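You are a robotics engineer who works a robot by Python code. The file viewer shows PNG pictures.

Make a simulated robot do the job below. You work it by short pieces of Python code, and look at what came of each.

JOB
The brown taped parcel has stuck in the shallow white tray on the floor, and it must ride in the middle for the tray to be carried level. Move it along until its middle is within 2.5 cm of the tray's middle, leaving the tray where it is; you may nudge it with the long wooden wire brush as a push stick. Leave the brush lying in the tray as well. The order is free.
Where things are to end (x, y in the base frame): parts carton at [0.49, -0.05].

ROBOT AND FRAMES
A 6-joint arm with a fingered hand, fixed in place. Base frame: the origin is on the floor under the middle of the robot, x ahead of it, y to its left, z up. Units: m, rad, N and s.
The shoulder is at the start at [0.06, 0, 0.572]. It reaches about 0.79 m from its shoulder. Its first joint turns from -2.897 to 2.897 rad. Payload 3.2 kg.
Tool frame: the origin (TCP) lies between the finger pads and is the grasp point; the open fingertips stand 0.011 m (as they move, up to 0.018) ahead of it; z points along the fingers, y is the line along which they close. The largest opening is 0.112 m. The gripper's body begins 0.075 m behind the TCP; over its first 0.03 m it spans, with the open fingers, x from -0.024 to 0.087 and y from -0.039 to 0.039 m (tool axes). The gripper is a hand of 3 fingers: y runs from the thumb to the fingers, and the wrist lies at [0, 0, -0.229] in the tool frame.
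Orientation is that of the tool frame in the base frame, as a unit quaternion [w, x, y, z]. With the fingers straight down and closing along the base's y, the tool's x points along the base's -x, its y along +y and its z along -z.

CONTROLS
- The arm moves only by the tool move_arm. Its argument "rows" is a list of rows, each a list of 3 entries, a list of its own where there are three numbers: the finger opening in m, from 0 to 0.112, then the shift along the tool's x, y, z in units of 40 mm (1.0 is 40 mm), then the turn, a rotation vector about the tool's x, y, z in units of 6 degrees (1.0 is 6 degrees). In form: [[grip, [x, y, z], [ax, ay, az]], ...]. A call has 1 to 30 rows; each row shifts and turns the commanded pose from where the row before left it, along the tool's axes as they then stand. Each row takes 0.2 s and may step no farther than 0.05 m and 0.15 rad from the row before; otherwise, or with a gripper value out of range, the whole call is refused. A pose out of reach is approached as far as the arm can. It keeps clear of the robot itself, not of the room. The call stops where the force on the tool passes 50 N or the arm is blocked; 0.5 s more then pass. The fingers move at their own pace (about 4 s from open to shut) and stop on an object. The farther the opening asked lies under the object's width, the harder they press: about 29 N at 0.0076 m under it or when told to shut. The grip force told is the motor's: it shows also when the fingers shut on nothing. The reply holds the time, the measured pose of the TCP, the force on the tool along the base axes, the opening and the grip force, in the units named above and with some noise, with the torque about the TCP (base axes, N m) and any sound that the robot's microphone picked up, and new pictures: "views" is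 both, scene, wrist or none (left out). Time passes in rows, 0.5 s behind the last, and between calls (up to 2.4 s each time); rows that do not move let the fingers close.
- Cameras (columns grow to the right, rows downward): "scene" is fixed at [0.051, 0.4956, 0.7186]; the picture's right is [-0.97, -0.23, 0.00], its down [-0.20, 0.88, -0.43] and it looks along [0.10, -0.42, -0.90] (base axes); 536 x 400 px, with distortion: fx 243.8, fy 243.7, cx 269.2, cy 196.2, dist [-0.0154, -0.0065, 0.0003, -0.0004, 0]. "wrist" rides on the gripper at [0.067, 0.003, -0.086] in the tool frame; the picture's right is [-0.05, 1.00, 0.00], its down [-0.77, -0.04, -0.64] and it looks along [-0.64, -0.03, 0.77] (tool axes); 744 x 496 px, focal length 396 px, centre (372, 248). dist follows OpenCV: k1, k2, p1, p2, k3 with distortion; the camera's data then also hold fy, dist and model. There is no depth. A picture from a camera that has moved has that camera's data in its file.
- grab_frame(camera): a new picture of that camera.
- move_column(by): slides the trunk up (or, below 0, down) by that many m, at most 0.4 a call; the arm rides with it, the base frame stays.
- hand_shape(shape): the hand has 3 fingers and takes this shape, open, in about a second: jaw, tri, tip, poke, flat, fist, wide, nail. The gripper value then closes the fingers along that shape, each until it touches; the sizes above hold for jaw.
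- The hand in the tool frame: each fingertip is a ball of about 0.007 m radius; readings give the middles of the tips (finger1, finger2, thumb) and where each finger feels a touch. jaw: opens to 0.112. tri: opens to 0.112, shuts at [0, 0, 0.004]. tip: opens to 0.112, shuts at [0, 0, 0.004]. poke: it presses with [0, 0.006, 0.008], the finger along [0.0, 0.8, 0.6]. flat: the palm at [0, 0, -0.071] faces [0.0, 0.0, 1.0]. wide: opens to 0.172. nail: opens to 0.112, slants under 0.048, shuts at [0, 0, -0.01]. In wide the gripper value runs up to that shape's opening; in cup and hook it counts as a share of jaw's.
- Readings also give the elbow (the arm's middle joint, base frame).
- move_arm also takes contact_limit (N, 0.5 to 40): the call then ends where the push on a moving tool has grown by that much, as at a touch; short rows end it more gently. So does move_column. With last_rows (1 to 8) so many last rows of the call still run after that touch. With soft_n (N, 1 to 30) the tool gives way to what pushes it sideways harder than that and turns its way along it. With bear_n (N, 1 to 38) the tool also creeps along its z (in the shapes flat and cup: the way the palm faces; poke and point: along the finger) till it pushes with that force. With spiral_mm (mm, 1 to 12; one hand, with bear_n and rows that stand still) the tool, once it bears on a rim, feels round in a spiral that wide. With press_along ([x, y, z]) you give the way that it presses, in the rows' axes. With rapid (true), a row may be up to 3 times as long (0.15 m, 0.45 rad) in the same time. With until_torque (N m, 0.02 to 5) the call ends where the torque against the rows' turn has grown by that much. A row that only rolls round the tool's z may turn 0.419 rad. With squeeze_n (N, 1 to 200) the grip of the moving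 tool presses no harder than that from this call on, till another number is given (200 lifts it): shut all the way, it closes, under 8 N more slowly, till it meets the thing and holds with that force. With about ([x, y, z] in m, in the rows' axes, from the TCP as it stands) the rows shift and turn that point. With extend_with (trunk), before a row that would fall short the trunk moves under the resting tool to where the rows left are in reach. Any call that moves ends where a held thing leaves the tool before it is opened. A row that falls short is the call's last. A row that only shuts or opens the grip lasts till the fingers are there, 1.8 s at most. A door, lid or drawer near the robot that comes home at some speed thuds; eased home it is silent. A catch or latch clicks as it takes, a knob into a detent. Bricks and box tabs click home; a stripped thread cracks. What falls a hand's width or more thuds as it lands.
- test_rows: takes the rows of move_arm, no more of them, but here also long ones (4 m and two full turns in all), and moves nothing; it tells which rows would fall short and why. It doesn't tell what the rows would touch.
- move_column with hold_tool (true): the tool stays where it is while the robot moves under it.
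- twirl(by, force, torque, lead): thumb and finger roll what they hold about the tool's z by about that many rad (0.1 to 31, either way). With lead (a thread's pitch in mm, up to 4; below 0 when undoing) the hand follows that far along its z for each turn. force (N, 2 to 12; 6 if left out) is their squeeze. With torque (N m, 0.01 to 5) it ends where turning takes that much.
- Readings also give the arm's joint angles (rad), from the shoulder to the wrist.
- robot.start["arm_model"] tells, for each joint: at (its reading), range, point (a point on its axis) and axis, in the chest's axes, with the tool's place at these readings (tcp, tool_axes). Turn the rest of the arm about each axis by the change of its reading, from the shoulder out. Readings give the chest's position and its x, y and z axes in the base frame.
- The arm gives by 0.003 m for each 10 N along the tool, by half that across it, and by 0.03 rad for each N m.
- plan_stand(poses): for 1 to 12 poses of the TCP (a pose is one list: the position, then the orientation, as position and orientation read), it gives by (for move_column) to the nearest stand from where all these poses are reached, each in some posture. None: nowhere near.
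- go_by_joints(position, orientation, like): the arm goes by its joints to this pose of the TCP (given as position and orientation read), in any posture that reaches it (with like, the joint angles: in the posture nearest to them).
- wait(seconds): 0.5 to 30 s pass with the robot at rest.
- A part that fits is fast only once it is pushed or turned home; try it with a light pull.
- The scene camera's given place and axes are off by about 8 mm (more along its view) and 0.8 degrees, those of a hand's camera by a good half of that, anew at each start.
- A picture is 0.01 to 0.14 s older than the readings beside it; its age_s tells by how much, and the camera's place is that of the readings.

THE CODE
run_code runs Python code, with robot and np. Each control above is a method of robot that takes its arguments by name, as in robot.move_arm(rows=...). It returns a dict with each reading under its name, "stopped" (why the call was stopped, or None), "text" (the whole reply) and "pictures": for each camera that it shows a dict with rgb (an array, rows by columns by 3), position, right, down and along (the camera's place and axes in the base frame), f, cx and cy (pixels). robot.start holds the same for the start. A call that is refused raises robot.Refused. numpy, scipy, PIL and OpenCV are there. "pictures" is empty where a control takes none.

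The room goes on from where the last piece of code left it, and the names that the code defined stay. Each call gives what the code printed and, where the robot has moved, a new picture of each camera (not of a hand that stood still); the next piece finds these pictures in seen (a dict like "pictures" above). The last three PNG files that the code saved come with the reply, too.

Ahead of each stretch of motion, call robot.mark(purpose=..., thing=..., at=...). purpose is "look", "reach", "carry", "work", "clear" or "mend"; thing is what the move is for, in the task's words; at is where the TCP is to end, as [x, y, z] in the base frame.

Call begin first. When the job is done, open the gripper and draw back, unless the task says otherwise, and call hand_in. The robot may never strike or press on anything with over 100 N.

Request:
begin()

```text
The code runs in /workdir/runs/start0.
clock: 0.0
position: [0.4535, 0.0412, 0.2573]
orientation: [0.0, 0.0, 1.0, 0.0]
force: [0.5, 0.5, 0.3]
ft_torque: [-0.01, 0.03, 0.03]
width: 0.1119
finger_force: 0.1
shape: jaw
fingertips: [[0.0104, 0.0623, 0.0043], [-0.0098, 0.0618, 0.0047], [0.0003, -0.063, 0.0034]]
joint angles: [-0.101, 0.958, 0.0, 1.78, -0.119, 0.466, -1.587]
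elbow: [0.3217, 0.0262, 0.7138]
trunk travel left (down, up): [-0.055, 0.535]
chest position: [0.0004, 0.0005, 0.5713]
chest axes: [[1.0, 0.0, 0.0], [0.0, 1.0, -0.0001], [0.0, 0.0001, 1.0]]
at 0 s; pictures: scene, wrist
```

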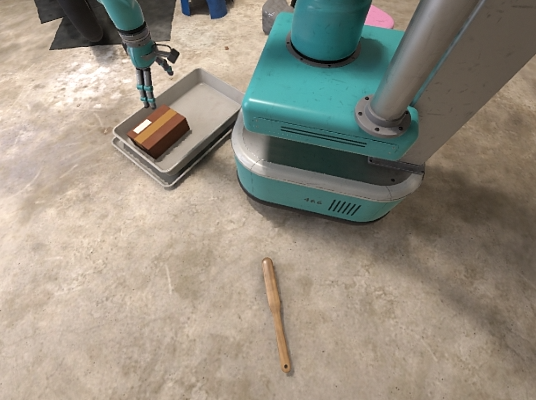

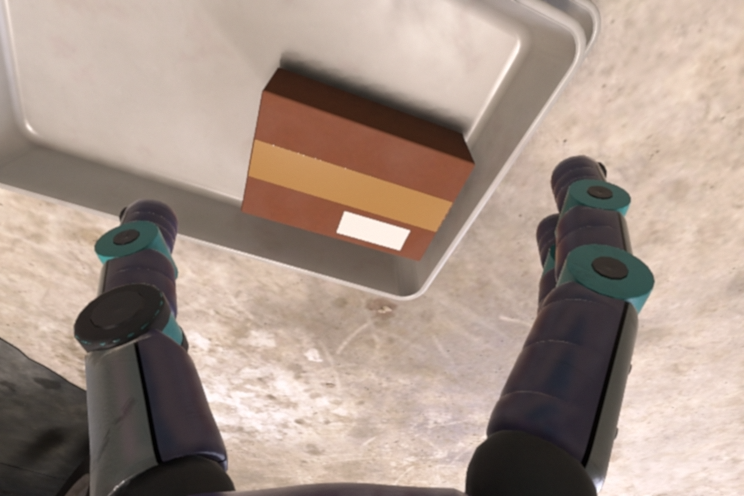

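```python
import numpy as np, cv2
from PIL import Image
S=robot.start
print(S.keys())
for k,v in S.items():
    if k!='pictures': print(k,v)
for c,p in S['pictures'].items():
    print(c,{k:v for k,v in p.items() if k!='rgb'})
sc=S['pictures']['scene']['rgb']; wr=S['pictures']['wrist']['rgb']
Image.fromarray(sc[40:210,90:270]).resize((1080,1020),Image.BICUBIC).save('a.png')
Image.fromarray(sc[240:390,210:340]).resize((910,1050),Image.BICUBIC).save('b.png')
Image.fromarray(sc).resize((1608,1200),Image.BICUBIC).save('c.png')
```

```text
dict_keys(['stopped', 'text', 'clock', 'position', 'orientation', 'force', 'ft_torque', 'width', 'finger_force', 'shape', 'fingertips', 'joint angles', 'elbow', 'trunk travel left (down, up)', 'chest position', 'chest axes', 'pictures', 'arm_model'])
stopped None
text clock: 0.0
position: [0.4535, 0.0412, 0.2573]
orientation: [0.0, 0.0, 1.0, 0.0]
force: [0.5, 0.5, 0.3]
ft_torque: [-0.01, 0.03, 0.03]
width: 0.1119
finger_force: 0.1
shape: jaw
fingertips: [[0.0104, 0.0623, 0.0043], [-0.0098, 0.0618, 0.0047], [0.0003, -0.063, 0.0034]]
joint angles: [-0.101, 0.958, 0.0, 1.78, -0.119, 0.466, -1.587]
elbow: [0.3217, 0.0262, 0.7138]
trunk travel left (down, up): [-0.055, 0.535]
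chest position: [0.0004, 0.0005, 0.5713]
chest axes: [[1.0, 0.0, 0.0], [0.0, 1.0, -0.0001], [0.0, 0.0001, 1.0]]
clock 0.0
position [0.4535, 0.0412, 0.2573]
orientation [0.0, 0.0, 1.0, 0.0]
force [0.5, 0.5, 0.3]
ft_torque [-0.01, 0.03, 0.03]
width 0.1119
finger_force 0.1
shape jaw
fingertips [[0.0104, 0.0623, 0.0043], [-0.0098, 0.0618, 0.0047], [0.0003, -0.063, 0.0034]]
joint angles [-0.101, 0.958, 0.0, 1.78, -0.119, 0.466, -1.587]
elbow [0.3217, 0.0262, 0.7138]
trunk travel left (down, up) [-0.055, 0.535]
chest position [0.0004, 0.0005, 0.5713]
chest axes [[1.0, 0.0, 0.0], [0.0, 1.0, -0.0001], [0.0, 0.0001, 1.0]]
arm_model {'at': [-0.10193, 0.95853, 0.0, 1.78093, -0.11798, 0.46548, -1.58703], 'range': [[-2.86234, 2.86234], [-1.46608, 2.05949], [0.0, 0.0], [0.03491, 2.56563], [-2.86234, 2.86234], [-2.86234, 2.86234], [-3.00197, 3.00197]], 'point': [[0.06, 0.0, -0.1522], [0.06, 0.0, 0.0001], [0.1322, 0.0073, 0.0511], [0.3202, 0.0265, 0.1423], [0.3838, 0.0331, 0.0787], [0.4529, 0.0401, -0.0848], [0.4529, 0.0402, -0.1548]], 'axis': [[0.0, 0.0001, -1.0], [-0.1017, 0.9948, 0.0001], [0.0, 0.0, 0.0], [-0.1017, 0.9948, 0.0001], [0.3894, 0.0399, -0.9202], [0.014, 0.8659, -0.5001], [0.0, 0.0001, -1.0]], 'slides': [False, False, False, False, False, False, False], 'tcp': [0.4529, 0.0402, -0.3135], 'tool_axes': [[-1.0, -0.0001, 0.0], [-0.0001, 1.0, 0.0001], [0.0, 0.0001, -1.0]]}
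scene {'position': array([0.051 , 0.4956, 0.7186]), 'right': array([-0.9739, -0.2268,  0.    ]), 'down': array([-0.205 ,  0.8802, -0.4281]), 'along': array([ 0.0971, -0.4169, -0.9037]), 'f': 243.8, 'cx': 269.2, 'cy': 196.2, 'fy': 243.7, 'dist': array([-0.0154, -0.0065,  0.0003, -0.0004,  0.    ]), 'model': 'radial', 'age_s': 0.05}
wrist {'position': array([0.3866, 0.043 , 0.3454]), 'right': array([4.48e-02, 9.99e-01, 6.00e-04]), 'down': array([ 0.7716, -0.035 ,  0.6352]), 'along': array([ 0.6346, -0.028 , -0.7724]), 'f': 396.4, 'cx': 372.0, 'cy': 248.0, 'age_s': 0.025}
at 0 s; pictures: a.png, b.png, c.png
```

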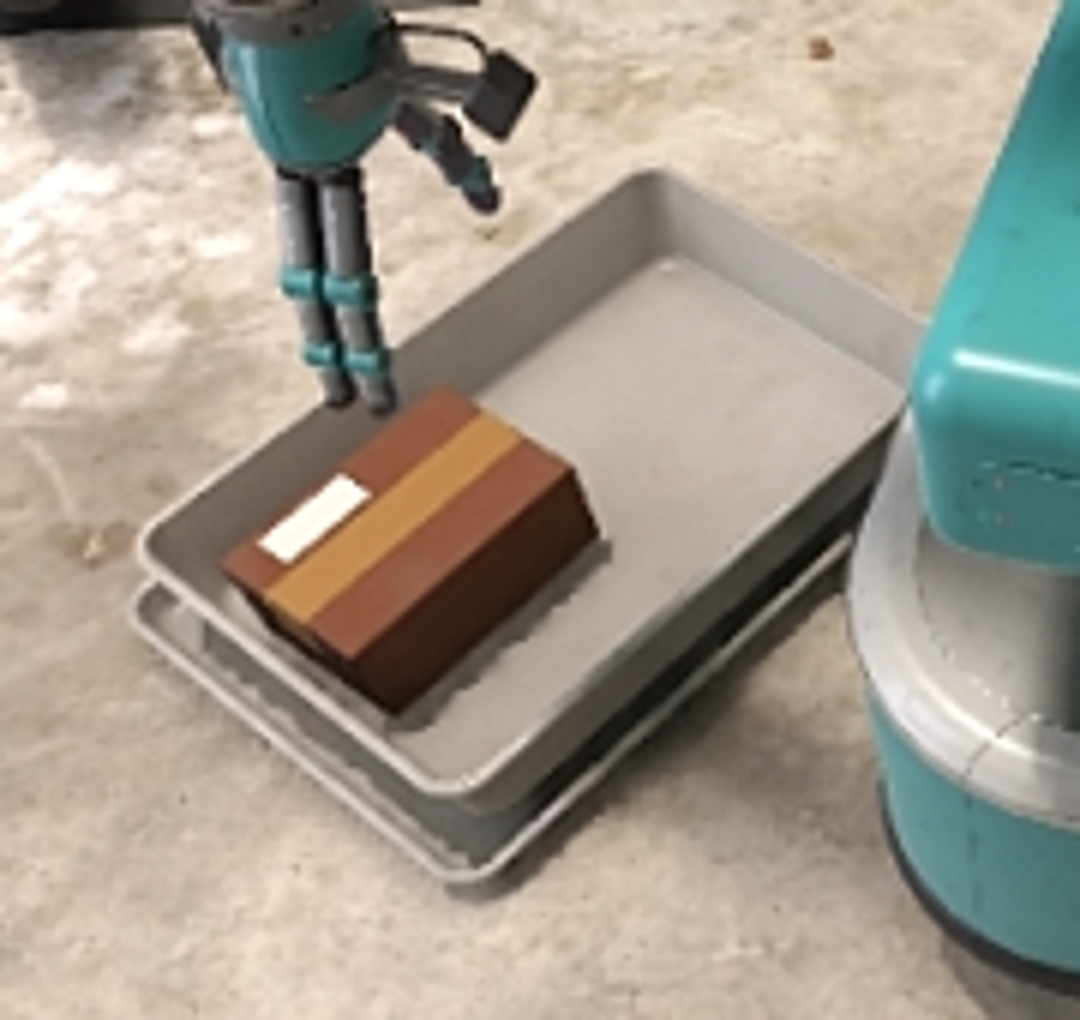

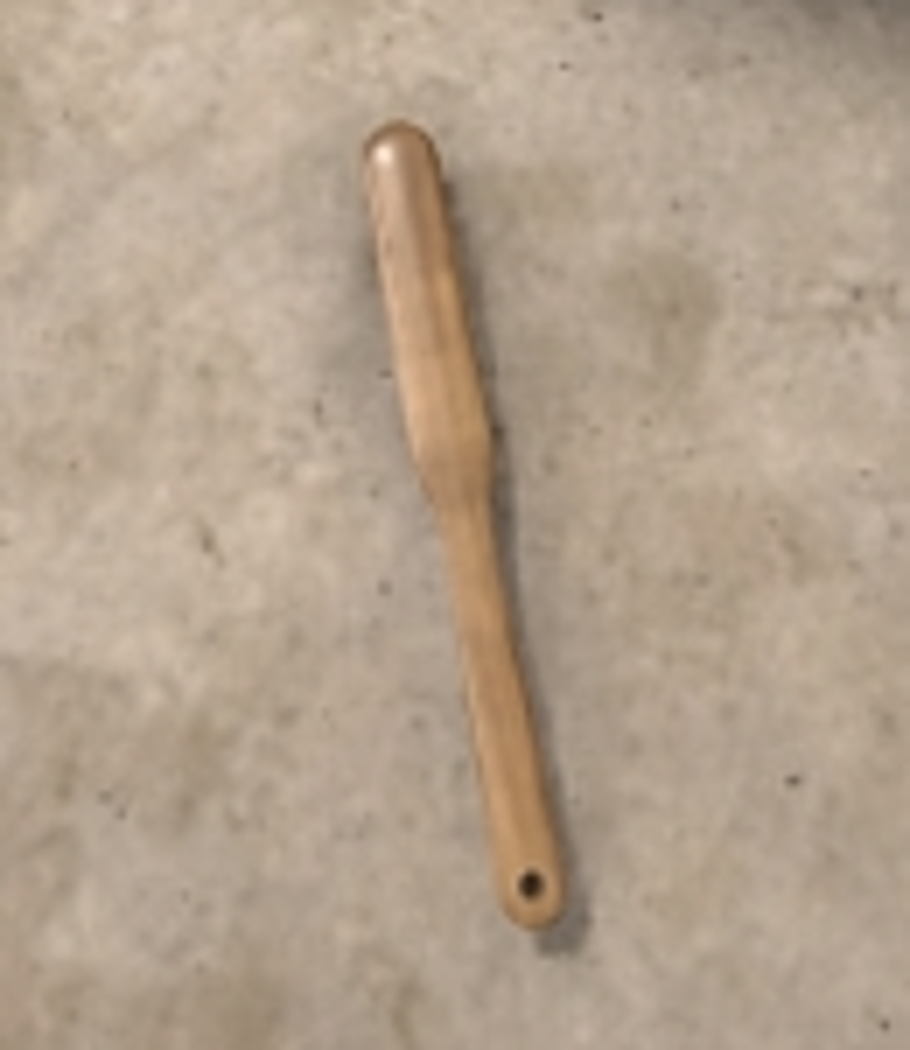

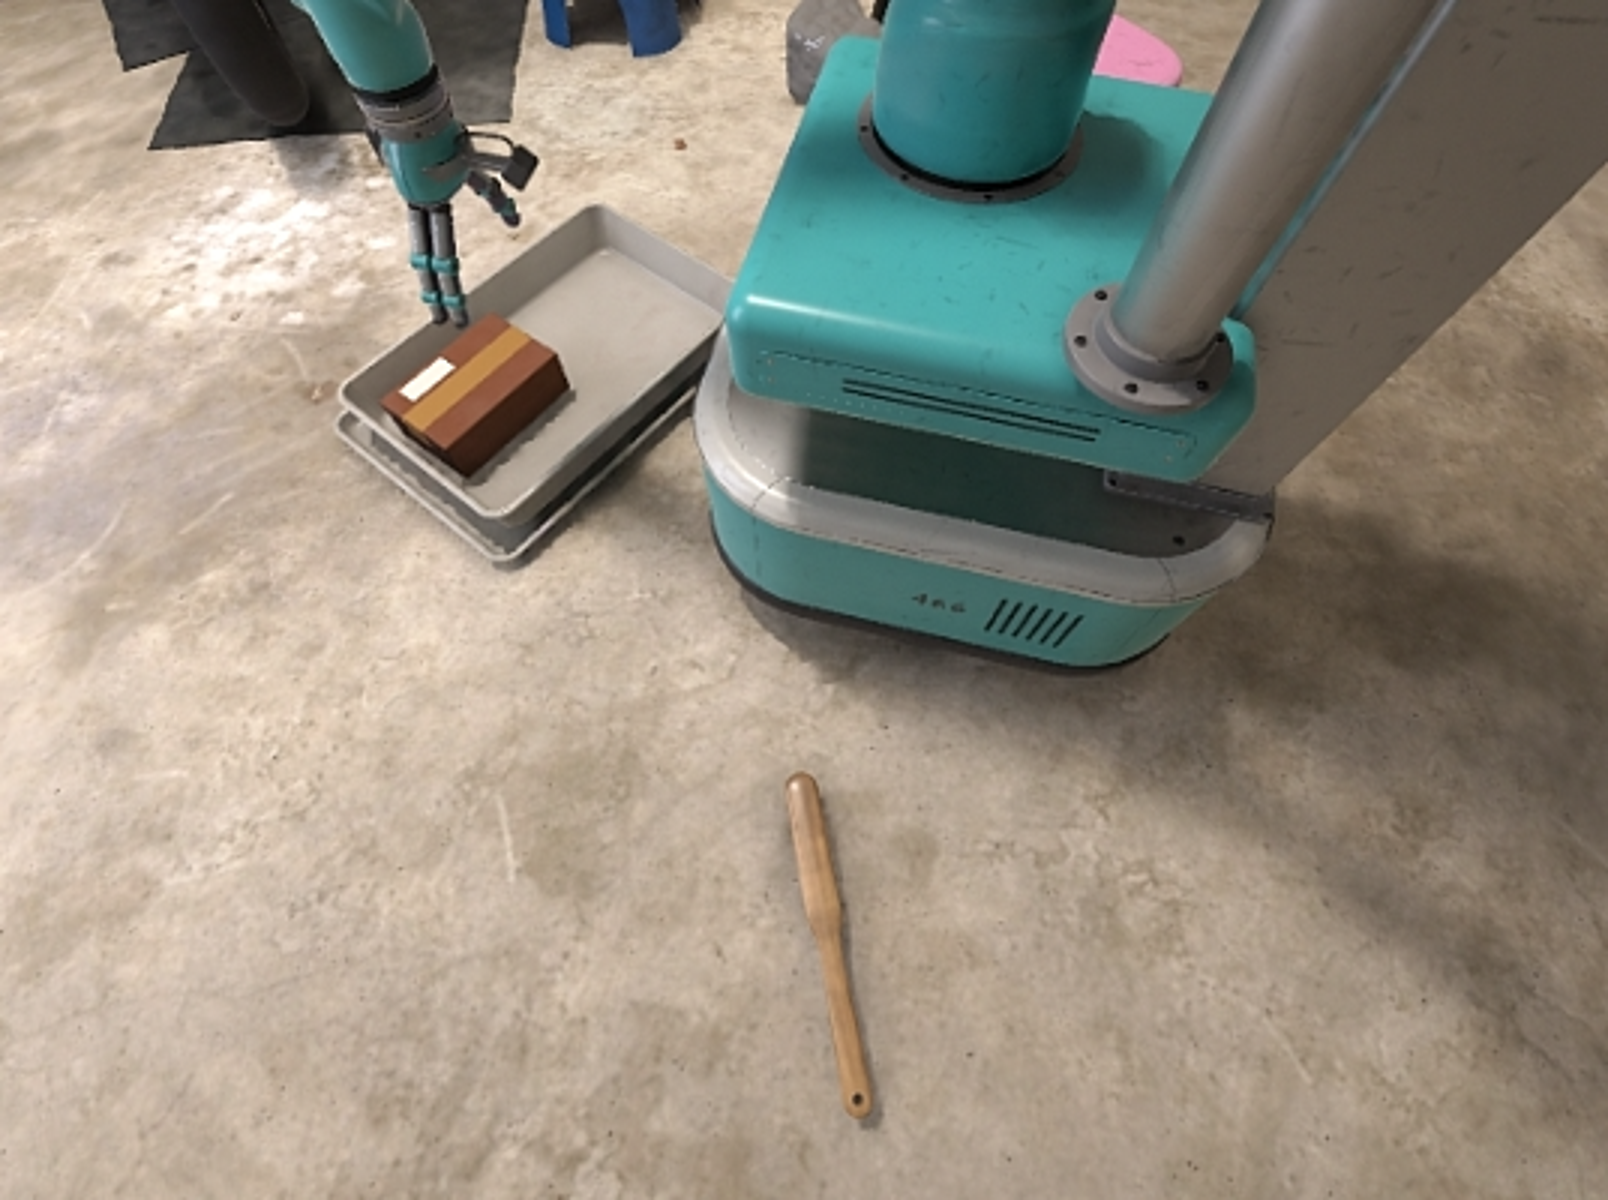

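```python
from scipy.spatial.transform import Rotation as Rot
np.set_printoptions(precision=4,suppress=True)
def ray(p,u,v):
    if 'dist' in p:
        K=np.array([[p['f'],0,p['cx']],[0,p.get('fy',p['f']),p['cy']],[0,0,1]])
        x,y=cv2.undistortPoints(np.array([[[u,v]]],float),K,np.array(p['dist'],float))[0,0]
    else:
        x,y=(u-p['cx'])/p['f'],(v-p['cy'])/p['f']
    d=np.array(p['right'])*x+np.array(p['down'])*y+np.array(p['along'])
    return np.array(p['position']),d/np.linalg.norm(d)
def onz(p,u,v,z):
    o,d=ray(p,u,v); return o+d*(z-o[2])/d[2]
def tri(*obs):
    A=np.zeros((3,3));b=np.zeros(3);rs=[]
    for p,u,v in obs:
        o,d=ray(p,u,v);M=np.eye(3)-np.outer(d,d);A+=M;b+=M@o;rs.append((o,M))
    X=np.linalg.solve(A,b)
    return X,[round(float(np.linalg.norm(M@(X-o))),4) for o,M in rs]
def proj(p,X):
    X=np.atleast_2d(X)-p['position']
    c=np.stack([X@p['right'],X@p['down'],X@p['along']],1)
    x=c[:,0]/c[:,2];y=c[:,1]/c[:,2]
    if 'dist' in p:
        k1,k2,p1,p2,k3=p['dist'];r=x*x+y*y;s=1+k1*r+k2*r*r
        x,y=x*s+2*p1*x*y+p2*(r+2*x*x),y*s+p1*(r+2*y*y)+2*p2*x*y
    return np.stack([p['cx']+p['f']*x,p['cy']+p.get('fy',p['f'])*y],1)
ps=S['pictures']['scene'];pw=S['pictures']['wrist']
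def a2(u,v): return ((u+.5)/6-.5+90,(v+.5)/6-.5+40)
pairs={'top -y+x':(a2(443,385),(241,211)),'top -y-x':(a2(573,467),(262,91)),'top +y-x':(a2(352,657),(474,163)),'top +y+x':(a2(220,562),(420,261)),
'bot -y-x':(a2(601,536),(279,68)),'bot +y-x':(a2(394,716),(463,134)),'rim +y+x':(a2(140,545),(412,298)),'rim +y-x':(a2(458,792),(582,30))}
for k,(s,w) in pairs.items(): print(k,*tri((ps,*s),(pw,*w)))
for z in (0.06,0.07,0.08):
    print(z,[onz(ps,*a2(*q),z) for q in [(140,545),(458,792),(650,168)]])
def b2(u,v): return ((u+.5)/7-.5+210,(v+.5)/7-.5+240)
for z in (0.02,0.035):
    print(z,[onz(ps,*b2(*q),z) for q in [(398,120),(450,440),(468,520),(500,700),(530,884),(536,930)]])
print(proj(ps,np.array([[0.4535-0.0104,0.0412+0.0623,0.253],[0.4535+0.0098,0.0412+0.0618,0.253],[0.4535,0.0412-0.063,0.254]])),a2(382,400),a2(338,393),a2(485,200))
Image.fromarray(wr).resize((1488,992),Image.BICUBIC).save('a.png')
```

```text
top -y+x [ 0.5678 -0.0716  0.0761] [0.0034, 0.0034]
top -y-x [ 0.4733 -0.034   0.0707] [0.0021, 0.0021]
top +y-x [0.5403 0.1177 0.0653] [0.005, 0.005]
top +y+x [0.6391 0.0774 0.0684] [0.0054, 0.0054]
bot -y-x [ 0.4744 -0.0335  0.0117] [0.002, 0.002]
bot +y-x [0.5398 0.1189 0.011 ] [0.0049, 0.0049]
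rim +y+x [0.6988 0.0713 0.0594] [0.0055, 0.0055]
rim +y-x [0.4524 0.1797 0.0581] [0.0063, 0.0063]
0.06 [array([0.7059, 0.0687, 0.06  ]), array([0.458 , 0.1819, 0.06  ]), array([ 0.5307, -0.301 ,  0.06  ])]
0.07 [array([0.6959, 0.0752, 0.07  ]), array([0.4518, 0.1867, 0.07  ]), array([ 0.5234, -0.2889,  0.07  ])]
0.08 [array([0.686 , 0.0817, 0.08  ]), array([0.4456, 0.1914, 0.08  ]), array([ 0.5162, -0.2768,  0.08  ])]
0.02 [array([0.0906, 0.3603, 0.02  ]), array([0.0438, 0.4722, 0.02  ]), array([0.0313, 0.4974, 0.02  ]), array([0.0077, 0.5517, 0.02  ]), array([-0.0139,  0.6036,  0.02  ]), array([-0.0186,  0.6161,  0.02  ])]
0.035 [array([0.0897, 0.3632, 0.035 ]), array([0.044 , 0.4727, 0.035 ]), array([0.0317, 0.4973, 0.035 ]), array([0.0086, 0.5505, 0.035 ]), array([-0.0125,  0.6012,  0.035 ]), array([-0.0171,  0.6135,  0.035 ])]
[[155.1011 108.1905]
 [147.9843 106.7807]
 [170.658   74.6881]] (153.25, 106.25) (145.91666666666666, 105.08333333333333) (170.41666666666669, 72.91666666666666)
at 0 s; pictures: a.png
```

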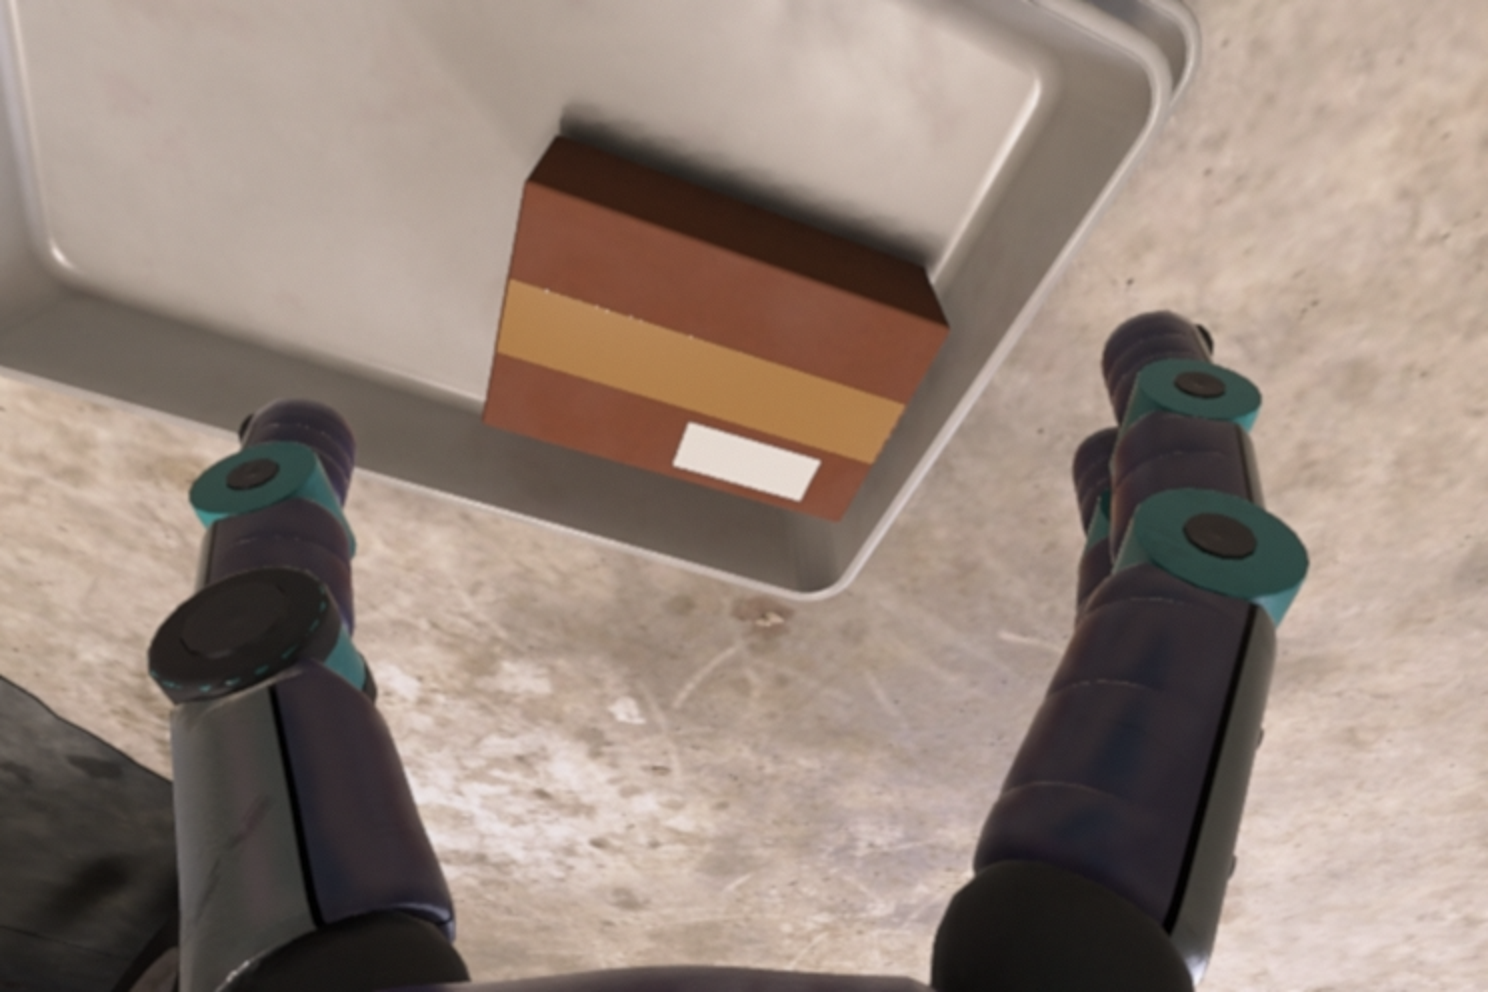

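```python
from scipy.optimize import least_squares
from scipy.spatial.transform import Slerp
AM=S['arm_model']
def fk(q,ch=0.5713):
    T=np.eye(4)
    for i in range(7):
        a=np.array(AM['axis'][i]);
        if np.linalg.norm(a)<.5: continue
        a=a/np.linalg.norm(a);p=np.array(AM['point'][i])
        R=Rot.from_rotvec(a*(q[i]-AM['at'][i])).as_matrix()
        M=np.eye(4);M[:3,:3]=R;M[:3,3]=p-R@p;T=T@M
    return T[:3,:3]@np.array(AM['tcp'])+T[:3,3]+[0,0,ch], T[:3,:3]@np.array(AM['tool_axes']).T
def ik(p,R,q0,ch=0.5713):
    idx=[0,1,3,4,5,6]
    def f(x):
        q=np.zeros(7);q[idx]=x;pp,RR=fk(q,ch)
        return np.r_[pp-p,0.2*Rot.from_matrix(RR@R.T).as_rotvec()]
    rg=np.array(AM['range'])[idx]
    s=least_squares(f,np.clip(np.array(q0)[idx],rg[:,0]+1e-4,rg[:,1]-1e-4),bounds=(rg[:,0],rg[:,1]))
    q=np.zeros(7);q[idx]=s.x;return q,np.linalg.norm(s.fun)
def Q2R(q): return Rot.from_quat([q[1],q[2],q[3],q[0]]).as_matrix()
def R2Q(R):
    x,y,z,w=Rot.from_matrix(R).as_quat();return [float(w),float(x),float(y),float(z)]
def pose(r): return np.array(r['position']),Q2R(r['orientation'])
def Rz(d): return Rot.from_euler('z',d,degrees=True).as_matrix()
def Ry(d): return Rot.from_euler('y',d,degrees=True).as_matrix()
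def Rx(d): return Rot.from_euler('x',d,degrees=True).as_matrix()
R0=np.diag([-1.,1,-1])
# brush frame: x toward the handle end, z up; tool leans by g toward the handle end
def Rtool(az,pitch=0,roll=0,g=20): return Rz(az)@Ry(pitch)@Rx(roll)@Ry(-g)@R0
def rows_from(p,R,path,grip):
    rows=[]
    for i,(pn,Rn) in enumerate(path):
        g=grip[i] if hasattr(grip,'__len__') else grip
        rows.append([float(g),[float(v) for v in R.T@(pn-p)/0.04],[float(v) for v in Rot.from_matrix(R.T@Rn).as_rotvec()/np.radians(6)]])
        p,R=pn,Rn
    return rows
q0=np.array(S['joint angles'])
for ch in (0.5713,0.52):
    print('ch',ch)
    qg,e=ik(np.array([0.025,0.512,0.022]),Rtool(113),[-1.6,1.5,0,1,0,0.4,-2],ch);print('grasp',qg,e)
    for az,pit,roll in [(245,35,25),(245,35,35),(255,35,30),(255,30,30),(245,25,25),(245,35,-25)]:
        d=Rz(az)@Ry(pit)@[1,0,0]
        p=np.array([0.613,0.087,0.058])-0.11*d;R=Rtool(az,pit,roll)
        q,e=ik(p,R,[-.3,1.5,0,1,0,0.4,0.7],ch);print(az,pit,roll,p,R[:,2],q,round(e,4))
    print('lay',ik(np.array([0.41,-0.02,0.035]),Rtool(245),[0,1.5,0,1,0,0.6,0.7],ch))
print('base outline',[onz(ps,u/3,v/3,z) for u,v,z in [(715,560,0.01),(800,620,0.01),(1100,672,0.01),(697,420,.16),(740,510,.16)]])
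fr=[robot.grab_frame(camera='scene') for _ in range(8)]
print(fr[0].keys())
scm=np.mean([f['pictures']['scene']['rgb'].astype(float) for f in fr],0)
Image.fromarray(scm[245:385,235:320].astype(np.uint8)).resize((680,1120),Image.LANCZOS).save('b.png')
fw=[robot.grab_frame(camera='wrist') for _ in range(6)]
for f in fw: print(f.get('position'),f['pictures']['wrist']['position'],f['pictures']['wrist']['along'])
```

```text
ch 0.5713
grasp [-1.5808  1.9441  0.      0.5896  0.3491  0.3602 -2.4528] 3.583009042605968e-13
245 35 25 [0.6511 0.1687 0.1211] [ 0.448   0.021  -0.8938] [-0.322   1.9089  0.      0.2432 -0.3939  0.6133  0.9816] 0.0081
245 35 35 [0.6511 0.1687 0.1211] [ 0.5567 -0.0816 -0.8267] [-0.3826  1.94    0.      0.2433 -0.7708  0.5823  1.4419] 0.0027
255 35 30 [0.6363 0.174  0.1211] [ 0.5021  0.0586 -0.8628] [-0.335   1.7493  0.      0.6376 -0.5178  0.2996  1.1698] 0.0
255 30 30 [0.6377 0.179  0.113 ] [ 0.4825 -0.0147 -0.8758] [-0.3713  1.934   0.      0.2432 -0.54    0.6031  0.9969] 0.0025
245 25 25 [0.6551 0.1774 0.1045] [ 0.381  -0.1226 -0.9164] [-0.3733  1.9221  0.      0.2432 -0.5972  0.6833  1.0926] 0.0346
245 35 -25 [0.6511 0.1687 0.1211] [-0.2719  0.3566 -0.8938] [-0.1468  1.8447  0.      0.2432  0.129   1.1399 -0.1028] 0.0963
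lay (array([-0.1321,  1.7196,  0.    ,  1.1659, -0.7635,  0.6156,  0.9777]), np.float64(2.6165974309934983e-08))
ch 0.52
grasp [-1.5808  1.6822  0.      0.9832  0.6585  0.2311 -2.7053] 5.198550450323813e-13
245 35 25 [0.6511 0.1687 0.1211] [ 0.448   0.021  -0.8938] [-0.3236  1.6382  0.      0.6257 -0.4201  0.5146  1.0691] 0.0
245 35 35 [0.6511 0.1687 0.1211] [ 0.5567 -0.0816 -0.8267] [-0.384   1.6111  0.      0.7613 -1.0074  0.43    1.7881] 0.0
255 35 30 [0.6363 0.174  0.1211] [ 0.5021  0.0586 -0.8628] [-0.335   1.5273  0.      0.9281 -0.6451  0.2303  1.336 ] 0.0
255 30 30 [0.6377 0.179  0.113 ] [ 0.4825 -0.0147 -0.8758] [-0.3721  1.6058  0.      0.759  -0.6721  0.4165  1.2465] 0.0
245 25 25 [0.6551 0.1774 0.1045] [ 0.381  -0.1226 -0.9164] [-0.3791  1.8304  0.      0.2432 -0.5958  0.8373  0.9978] 0.0183
245 35 -25 [0.6511 0.1687 0.1211] [-0.2719  0.3566 -0.8938] [-0.1414  1.7637  0.      0.2432  0.0713  1.2765 -0.1158] 0.0842
lay (array([-0.1321,  1.5322,  0.    ,  1.3914, -0.7933,  0.5795,  1.0328]), np.float64(8.024483370170383e-11))
base outline [array([0.2335, 0.158 , 0.01  ]), array([0.1266, 0.2061, 0.01  ]), array([-0.1848,  0.1927,  0.01  ]), array([0.2536, 0.089 , 0.16  ]), array([0.1872, 0.1761, 0.16  ])]
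dict_keys(['stopped', 'text', 'taken', 'pictures'])
None [0.3866 0.043  0.3454] [ 0.6346 -0.028  -0.7724]
None [0.3866 0.043  0.3454] [ 0.6346 -0.028  -0.7724]
None [0.3866 0.043  0.3454] [ 0.6346 -0.028  -0.7724]
None [0.3866 0.043  0.3454] [ 0.6346 -0.028  -0.7724]
None [0.3866 0.043  0.3454] [ 0.6346 -0.028  -0.7724]
None [0.3866 0.043  0.3454] [ 0.6346 -0.028  -0.7724]
at 0 s; pictures: b.png
```

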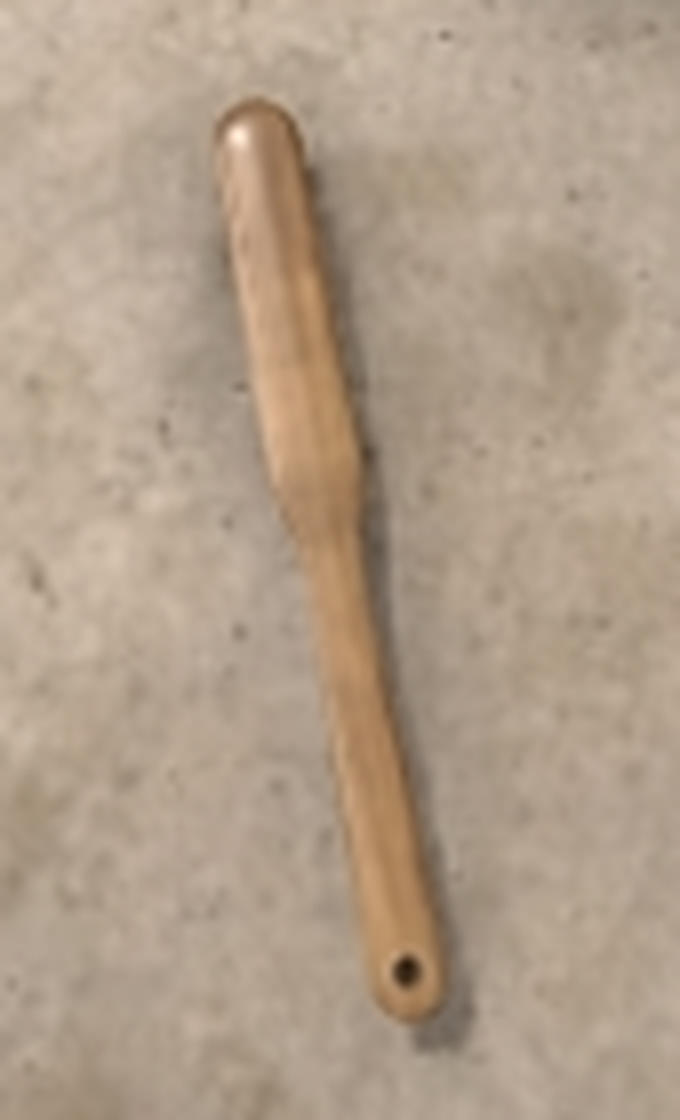

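```python
C0=np.array([0.06,0,0])
def ease(n,a=0.25):
    t=np.linspace(0,1,n+1)[1:]
    v=1/(1-a)
    return np.where(t<a,v*t*t/(2*a),np.where(t>1-a,1-v*(1-t)**2/(2*a),v*(t-a/2)))
def polar(p): d=p-C0; return np.array([np.hypot(d[0],d[1]),np.degrees(np.arctan2(d[1],d[0])),d[2]])
def cart(c): return C0+np.array([c[0]*np.cos(np.radians(c[1])),c[0]*np.sin(np.radians(c[1])),c[2]])
def sim(path,q,ch,every=2):
    for i,(p,R) in enumerate(path):
        q,e=ik(p,R,q,ch)
        if i%every==0 or i==len(path)-1: print(i,p,q,round(e,4))
    return q
def line(p,R,p1,R1,n,a=0.25):
    sl=Slerp([0,1],Rot.from_matrix([R,R1]))
    return [(p+(p1-p)*s,sl(min(s,1)).as_matrix()) for s in ease(n,a)]
Rs=Q2R(S['orientation']);
camT={'position':Rs.T@(pw['position']-np.array(S['position'])),'right':Rs.T@pw['right'],'down':Rs.T@pw['down'],'along':Rs.T@pw['along']}
def wcam(p,R): return dict(position=p+R@camT['position'],right=R@camT['right'],down=R@camT['down'],along=R@camT['along'],f=pw['f'],cx=372.,cy=248.)
pA=np.array(S['position'])-[0,0,0.05]
c0=polar(pA);c1=polar(np.array([0.05,0.455,0.15]))
path=[(cart(c0+(c1-c0)*s),Rtool(113*s,g=5*s)) for s in ease(24)]
q=sim(path,q0,0.52)
B=np.array([[0.09,0.363,0.035],[0.032,0.497,0.03],[-0.017,0.613,0.02]])
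for i in (14,16,18,20,23): print(i,proj(wcam(*path[i]),B).round().tolist())
q=sim(line(*path[-1],np.array([0.025,0.512,0.022]),Rtool(113),10),q,0.52,1)
```

```text
0 [0.4535 0.0439 0.207 ] [-0.1113  0.9585  0.      1.777  -0.1194  0.4696 -1.5875] 0.0
2 [0.4526 0.0659 0.2049] [-0.1665  0.9672  0.      1.7673 -0.1194  0.4671 -1.604 ] 0.0
4 [0.4472 0.1099 0.2007] [-0.2769  0.9845  0.      1.7476 -0.1187  0.4624 -1.638 ] 0.0
6 [0.4308 0.1723 0.1946] [-0.4351  1.0095  0.      1.7186 -0.1156  0.4562 -1.6896] 0.0
8 [0.4028 0.2348 0.1882] [-0.5996  1.0358  0.      1.6873 -0.1099  0.4507 -1.7467] 0.0
10 [0.3642 0.2926 0.1818] [-0.7635  1.0623  0.      1.655  -0.1016  0.4465 -1.8075] 0.0
12 [0.3159 0.344  0.1755] [-0.9269  1.0892  0.      1.6214 -0.0907  0.4437 -1.8718] 0.0
14 [0.2588 0.3873 0.1691] [-1.0898  1.1164  0.      1.5863 -0.0774  0.4427 -1.9397] 0.0
16 [0.1943 0.421  0.1627] [-1.2522  1.1441  0.      1.5495 -0.062   0.4437 -2.011 ] 0.0
18 [0.1271 0.4432 0.1566] [-1.4075  1.1711  0.      1.5124 -0.0455  0.4468 -2.0822] 0.0
20 [0.0781 0.4523 0.1524] [-1.5153  1.1903  0.      1.4855 -0.0334  0.4504 -2.1331] 0.0
22 [0.0531 0.4548 0.1503] [-1.5691  1.2001  0.      1.4716 -0.0272  0.4527 -2.159 ] 0.0
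23 [0.05  0.455 0.15 ] [-1.5759  1.2013  0.      1.4699 -0.0264  0.453  -2.1623] 0.0
14 [[756.0, -123.0], [787.0, 129.0], [793.0, 238.0]]
16 [[622.0, -104.0], [639.0, 168.0], [641.0, 276.0]]
18 [[501.0, -138.0], [513.0, 176.0], [514.0, 290.0]]
20 [[412.0, -201.0], [427.0, 165.0], [430.0, 287.0]]
23 [[357.0, -258.0], [377.0, 151.0], [382.0, 281.0]]
0 [0.0493 0.4565 0.1466] [-1.576   1.2119  0.      1.4626 -0.0142  0.4419 -2.1681] 0.0
1 [0.0473 0.4611 0.1363] [-1.5763  1.2443  0.      1.4394  0.0245  0.4099 -2.1883] 0.0
2 [0.0442 0.4683 0.1201] [-1.5768  1.2973  0.      1.3983  0.0937  0.3633 -2.2305] 0.0
3 [0.0408 0.4759 0.1031] [-1.5773  1.3555  0.      1.3486  0.1787  0.3202 -2.2902] 0.0
4 [0.0375 0.4835 0.086 ] [-1.5779  1.4164  0.      1.2916  0.277   0.2843 -2.3669] 0.0
5 [0.0342 0.4911 0.0689] [-1.5786  1.4807  0.      1.2261  0.3866  0.2567 -2.4589] 0.0
6 [0.0308 0.4987 0.0519] [-1.5793  1.5489  0.      1.1501  0.4998  0.2384 -2.5589] 0.0
7 [0.0277 0.5059 0.0357] [-1.5801  1.6186  0.      1.066   0.5972  0.2303 -2.6479] 0.0
8 [0.0257 0.5105 0.0254] [-1.5806  1.6658  0.      1.0051  0.6456  0.2303 -2.6932] 0.0
9 [0.025 0.512 0.022] [-1.5808  1.6822  0.      0.9832  0.6585  0.2311 -2.7053] 0.0
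at 0 s; pictures: none, as the robot has not moved
```

```python
log=[]
def show(r): print(r['text']); log.append(r); return r
robot.mark(purpose='reach',thing='wire brush',at=[0.025,0.512,0.025])
r=show(robot.move_column(by=-0.05))
p,R=pose(r)
c0=polar(p);c1=polar(np.array([0.16,0.43,0.16]))
ss=ease(18,0.2)
path=[(cart(c0+(c1-c0)*s),Rtool(97*s,g=4*s)) for s in ss]
rows=rows_from(p,R,path,0.112-0.047*ss)
t=robot.test_rows(rows=rows);print(t['text'])
r1=r=show(robot.move_arm(rows=rows,views='both'))
```

```text
clock: 1.0
position: [0.4523, 0.0408, 0.2078]
orientation: [0.0, 0.0, 1.0, 0.0]
force: [0.0, 1.1, -1.2]
ft_torque: [0.01, -0.02, 0.02]
width: 0.1119
finger_force: 0.1
shape: jaw
fingertips: [[0.0104, 0.0623, 0.0043], [-0.0098, 0.0618, 0.0047], [0.0003, -0.063, 0.0034]]
joint angles: [-0.103, 0.955, 0.0, 1.784, -0.119, 0.466, -1.587]
elbow: [0.3195, 0.026, 0.6654]
trunk travel left (down, up): [-0.005, 0.585]
chest position: [0.0, -0.0001, 0.5204]
chest axes: [[1.0, 0.0, 0.0], [0.0, 1.0, -0.0001], [0.0, 0.0001, 1.0]]
every row is in reach
fingertips at the last pose, as now bent (base frame): [[0.1, 0.412, 0.155], [0.098, 0.432, 0.156], [0.223, 0.437, 0.156]]
clock: 4.9
position: [0.1597, 0.4278, 0.1603]
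orientation: [-0.024, 0.749, -0.662, -0.026]
force: [-0.2, -0.9, 0.5]
ft_torque: [-0.01, 0.0, -0.02]
width: 0.0652
finger_force: 0.2
shape: jaw
fingertips: [[0.0097, 0.0392, 0.004], [-0.0095, 0.0391, 0.0041], [0.0001, -0.0403, 0.0032]]
joint angles: [-1.33, 1.154, 0.0, 1.553, -0.045, 0.428, -2.1]
elbow: [0.1261, 0.2745, 0.6085]
joints allow a turn about the tool's z of: [5.061, -0.873]
trunk travel left (down, up): [-0.005, 0.585]
chest position: [0.0001, 0.0009, 0.5212]
chest axes: [[1.0, 0.0, 0.0001], [0.0, 1.0, -0.0002], [-0.0001, 0.0002, 1.0]]
at 5 s; pictures: scene, wrist
```

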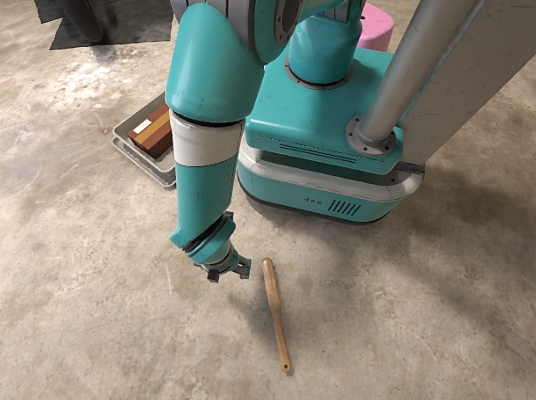

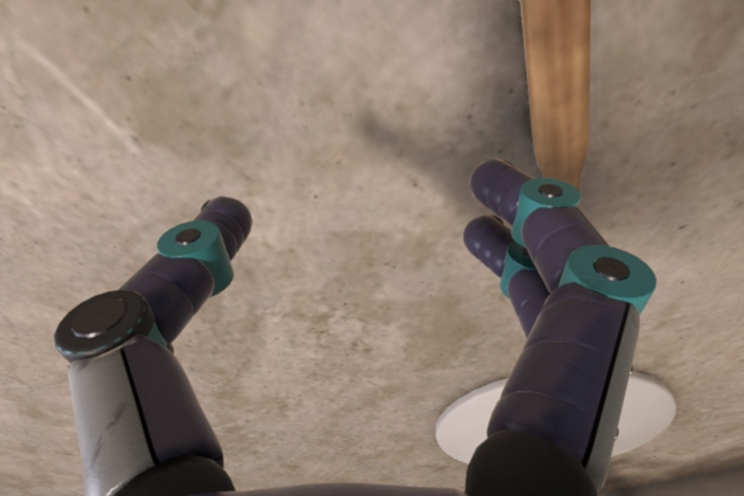

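```python
w1=seen['wrist'];s1=seen['scene']
p,R=pose(r)
path=line(p,R,np.array([0.041,0.476,0.105]),Rtool(113,g=10),7)
r2=r=show(robot.move_arm(rows=rows_from(p,R,path,np.linspace(0.062,0.05,7)),views='both'))
```

```text
clock: 6.8
position: [0.0416, 0.4778, 0.1045]
orientation: [-0.048, 0.831, -0.55, -0.072]
force: [0.3, 0.1, 0.0]
ft_torque: [0.02, 0.04, 0.0]
width: 0.0489
finger_force: 0.1
shape: jaw
fingertips: [[0.0098, 0.0309, 0.0044], [-0.0098, 0.0312, 0.0041], [-0.0008, -0.0323, 0.0032]]
joint angles: [-1.578, 1.36, 0.0, 1.328, 0.136, 0.347, -2.26]
elbow: [0.0577, 0.2985, 0.551]
joints allow a turn about the tool's z of: [5.236, -0.698]
trunk travel left (down, up): [-0.005, 0.585]
chest position: [0.0001, 0.0009, 0.5212]
chest axes: [[1.0, 0.0, 0.0001], [0.0, 1.0, -0.0002], [-0.0001, 0.0002, 1.0]]
at 7 s; pictures: scene, wrist
```

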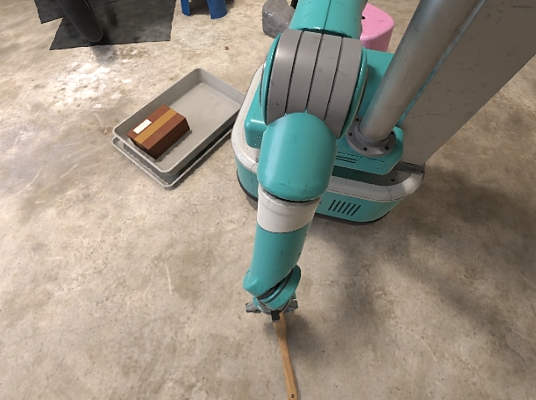

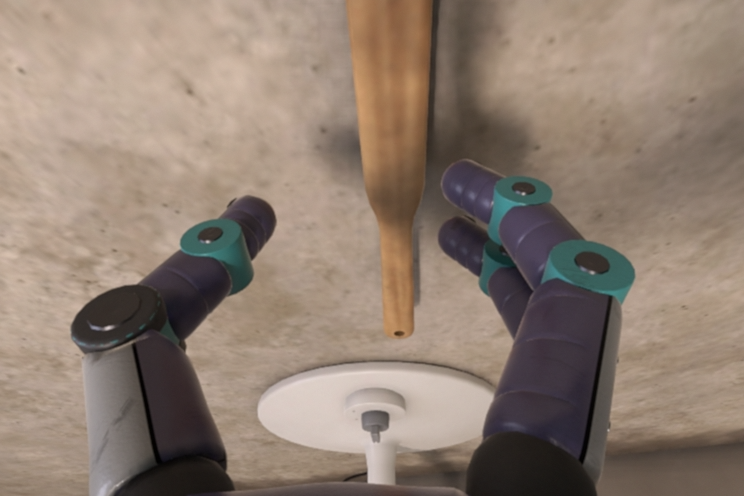

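```python
w2=seen['wrist'];s2=seen['scene']
a=np.hstack([s1['rgb'][240:400,220:330],r2['pictures']['scene']['rgb'][240:400,220:330],s2['rgb'][240:400,220:330],robot.grab_frame(camera='scene')['pictures']['scene']['rgb'][240:400,220:330]])
Image.fromarray(a).resize((a.shape[1]*4,a.shape[0]*4),Image.LANCZOS).save('a.png')
Image.fromarray(np.hstack([r2['pictures']['wrist']['rgb'][:360,300:480],w2['rgb'][:360,300:480]])).resize((1080,1080),Image.LANCZOS).save('b.png')
Image.fromarray(np.hstack([r1['pictures']['wrist']['rgb'][:260,470:650],w1['rgb'][:260,470:650]])).resize((1080,780),Image.LANCZOS).save('c.png')
print(tri((s2,293.5,396),(w2,399,333.5)))
for z in (0.015,0.025,0.035,0.045):
    print(z,[onz(w2,*q,z) for q in [(346,0),(433,0),(364,190),(425,190),(380,228),(412,228),(399,333.5),(399,338)]])
    print('  w1',[onz(w1,*q,z) for q in [(521,0),(591,0),(533,150),(589,150)]])
```

```text
(array([-0.0453,  0.6543,  0.029 ]), [0.0024, 0.0024])
0.015 [array([0.0595, 0.4517, 0.015 ]), array([0.0294, 0.4406, 0.015 ]), array([0.0228, 0.5359, 0.015 ]), array([-0.0084,  0.5247,  0.015 ]), array([0.0038, 0.5609, 0.015 ]), array([-0.0144,  0.5544,  0.015 ]), array([-0.0585,  0.6769,  0.015 ]), array([-0.0617,  0.6843,  0.015 ])]
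  w1 [array([0.0887, 0.3942, 0.015 ]), array([0.0541, 0.3917, 0.015 ]), array([0.0536, 0.4747, 0.015 ]), array([0.0179, 0.4721, 0.015 ])]
0.025 [array([0.0601, 0.4486, 0.025 ]), array([0.0319, 0.4382, 0.025 ]), array([0.0257, 0.5277, 0.025 ]), array([-0.0037,  0.5171,  0.025 ]), array([0.0078, 0.5512, 0.025 ]), array([-0.0092,  0.5451,  0.025 ]), array([-0.0507,  0.6601,  0.025 ]), array([-0.0537,  0.6671,  0.025 ])]
  w1 [array([0.0921, 0.3924, 0.025 ]), array([0.0591, 0.39  , 0.025 ]), array([0.0586, 0.4694, 0.025 ]), array([0.0244, 0.4669, 0.025 ])]
0.035 [array([0.0608, 0.4455, 0.035 ]), array([0.0343, 0.4358, 0.035 ]), array([0.0285, 0.5195, 0.035 ]), array([0.0011, 0.5096, 0.035 ]), array([0.0118, 0.5415, 0.035 ]), array([-0.0041,  0.5357,  0.035 ]), array([-0.0429,  0.6433,  0.035 ]), array([-0.0457,  0.6498,  0.035 ])]
  w1 [array([0.0955, 0.3907, 0.035 ]), array([0.064 , 0.3884, 0.035 ]), array([0.0635, 0.4641, 0.035 ]), array([0.031 , 0.4617, 0.035 ])]
0.045 [array([0.0614, 0.4424, 0.045 ]), array([0.0368, 0.4334, 0.045 ]), array([0.0314, 0.5113, 0.045 ]), array([0.0058, 0.5021, 0.045 ]), array([0.0158, 0.5317, 0.045 ]), array([0.001 , 0.5264, 0.045 ]), array([-0.0351,  0.6265,  0.045 ]), array([-0.0377,  0.6326,  0.045 ])]
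  w1 [array([0.0989, 0.3889, 0.045 ]), array([0.0689, 0.3867, 0.045 ]), array([0.0685, 0.4588, 0.045 ]), array([0.0375, 0.4565, 0.045 ])]
at 7 s; pictures: a.png, b.png, c.png
```

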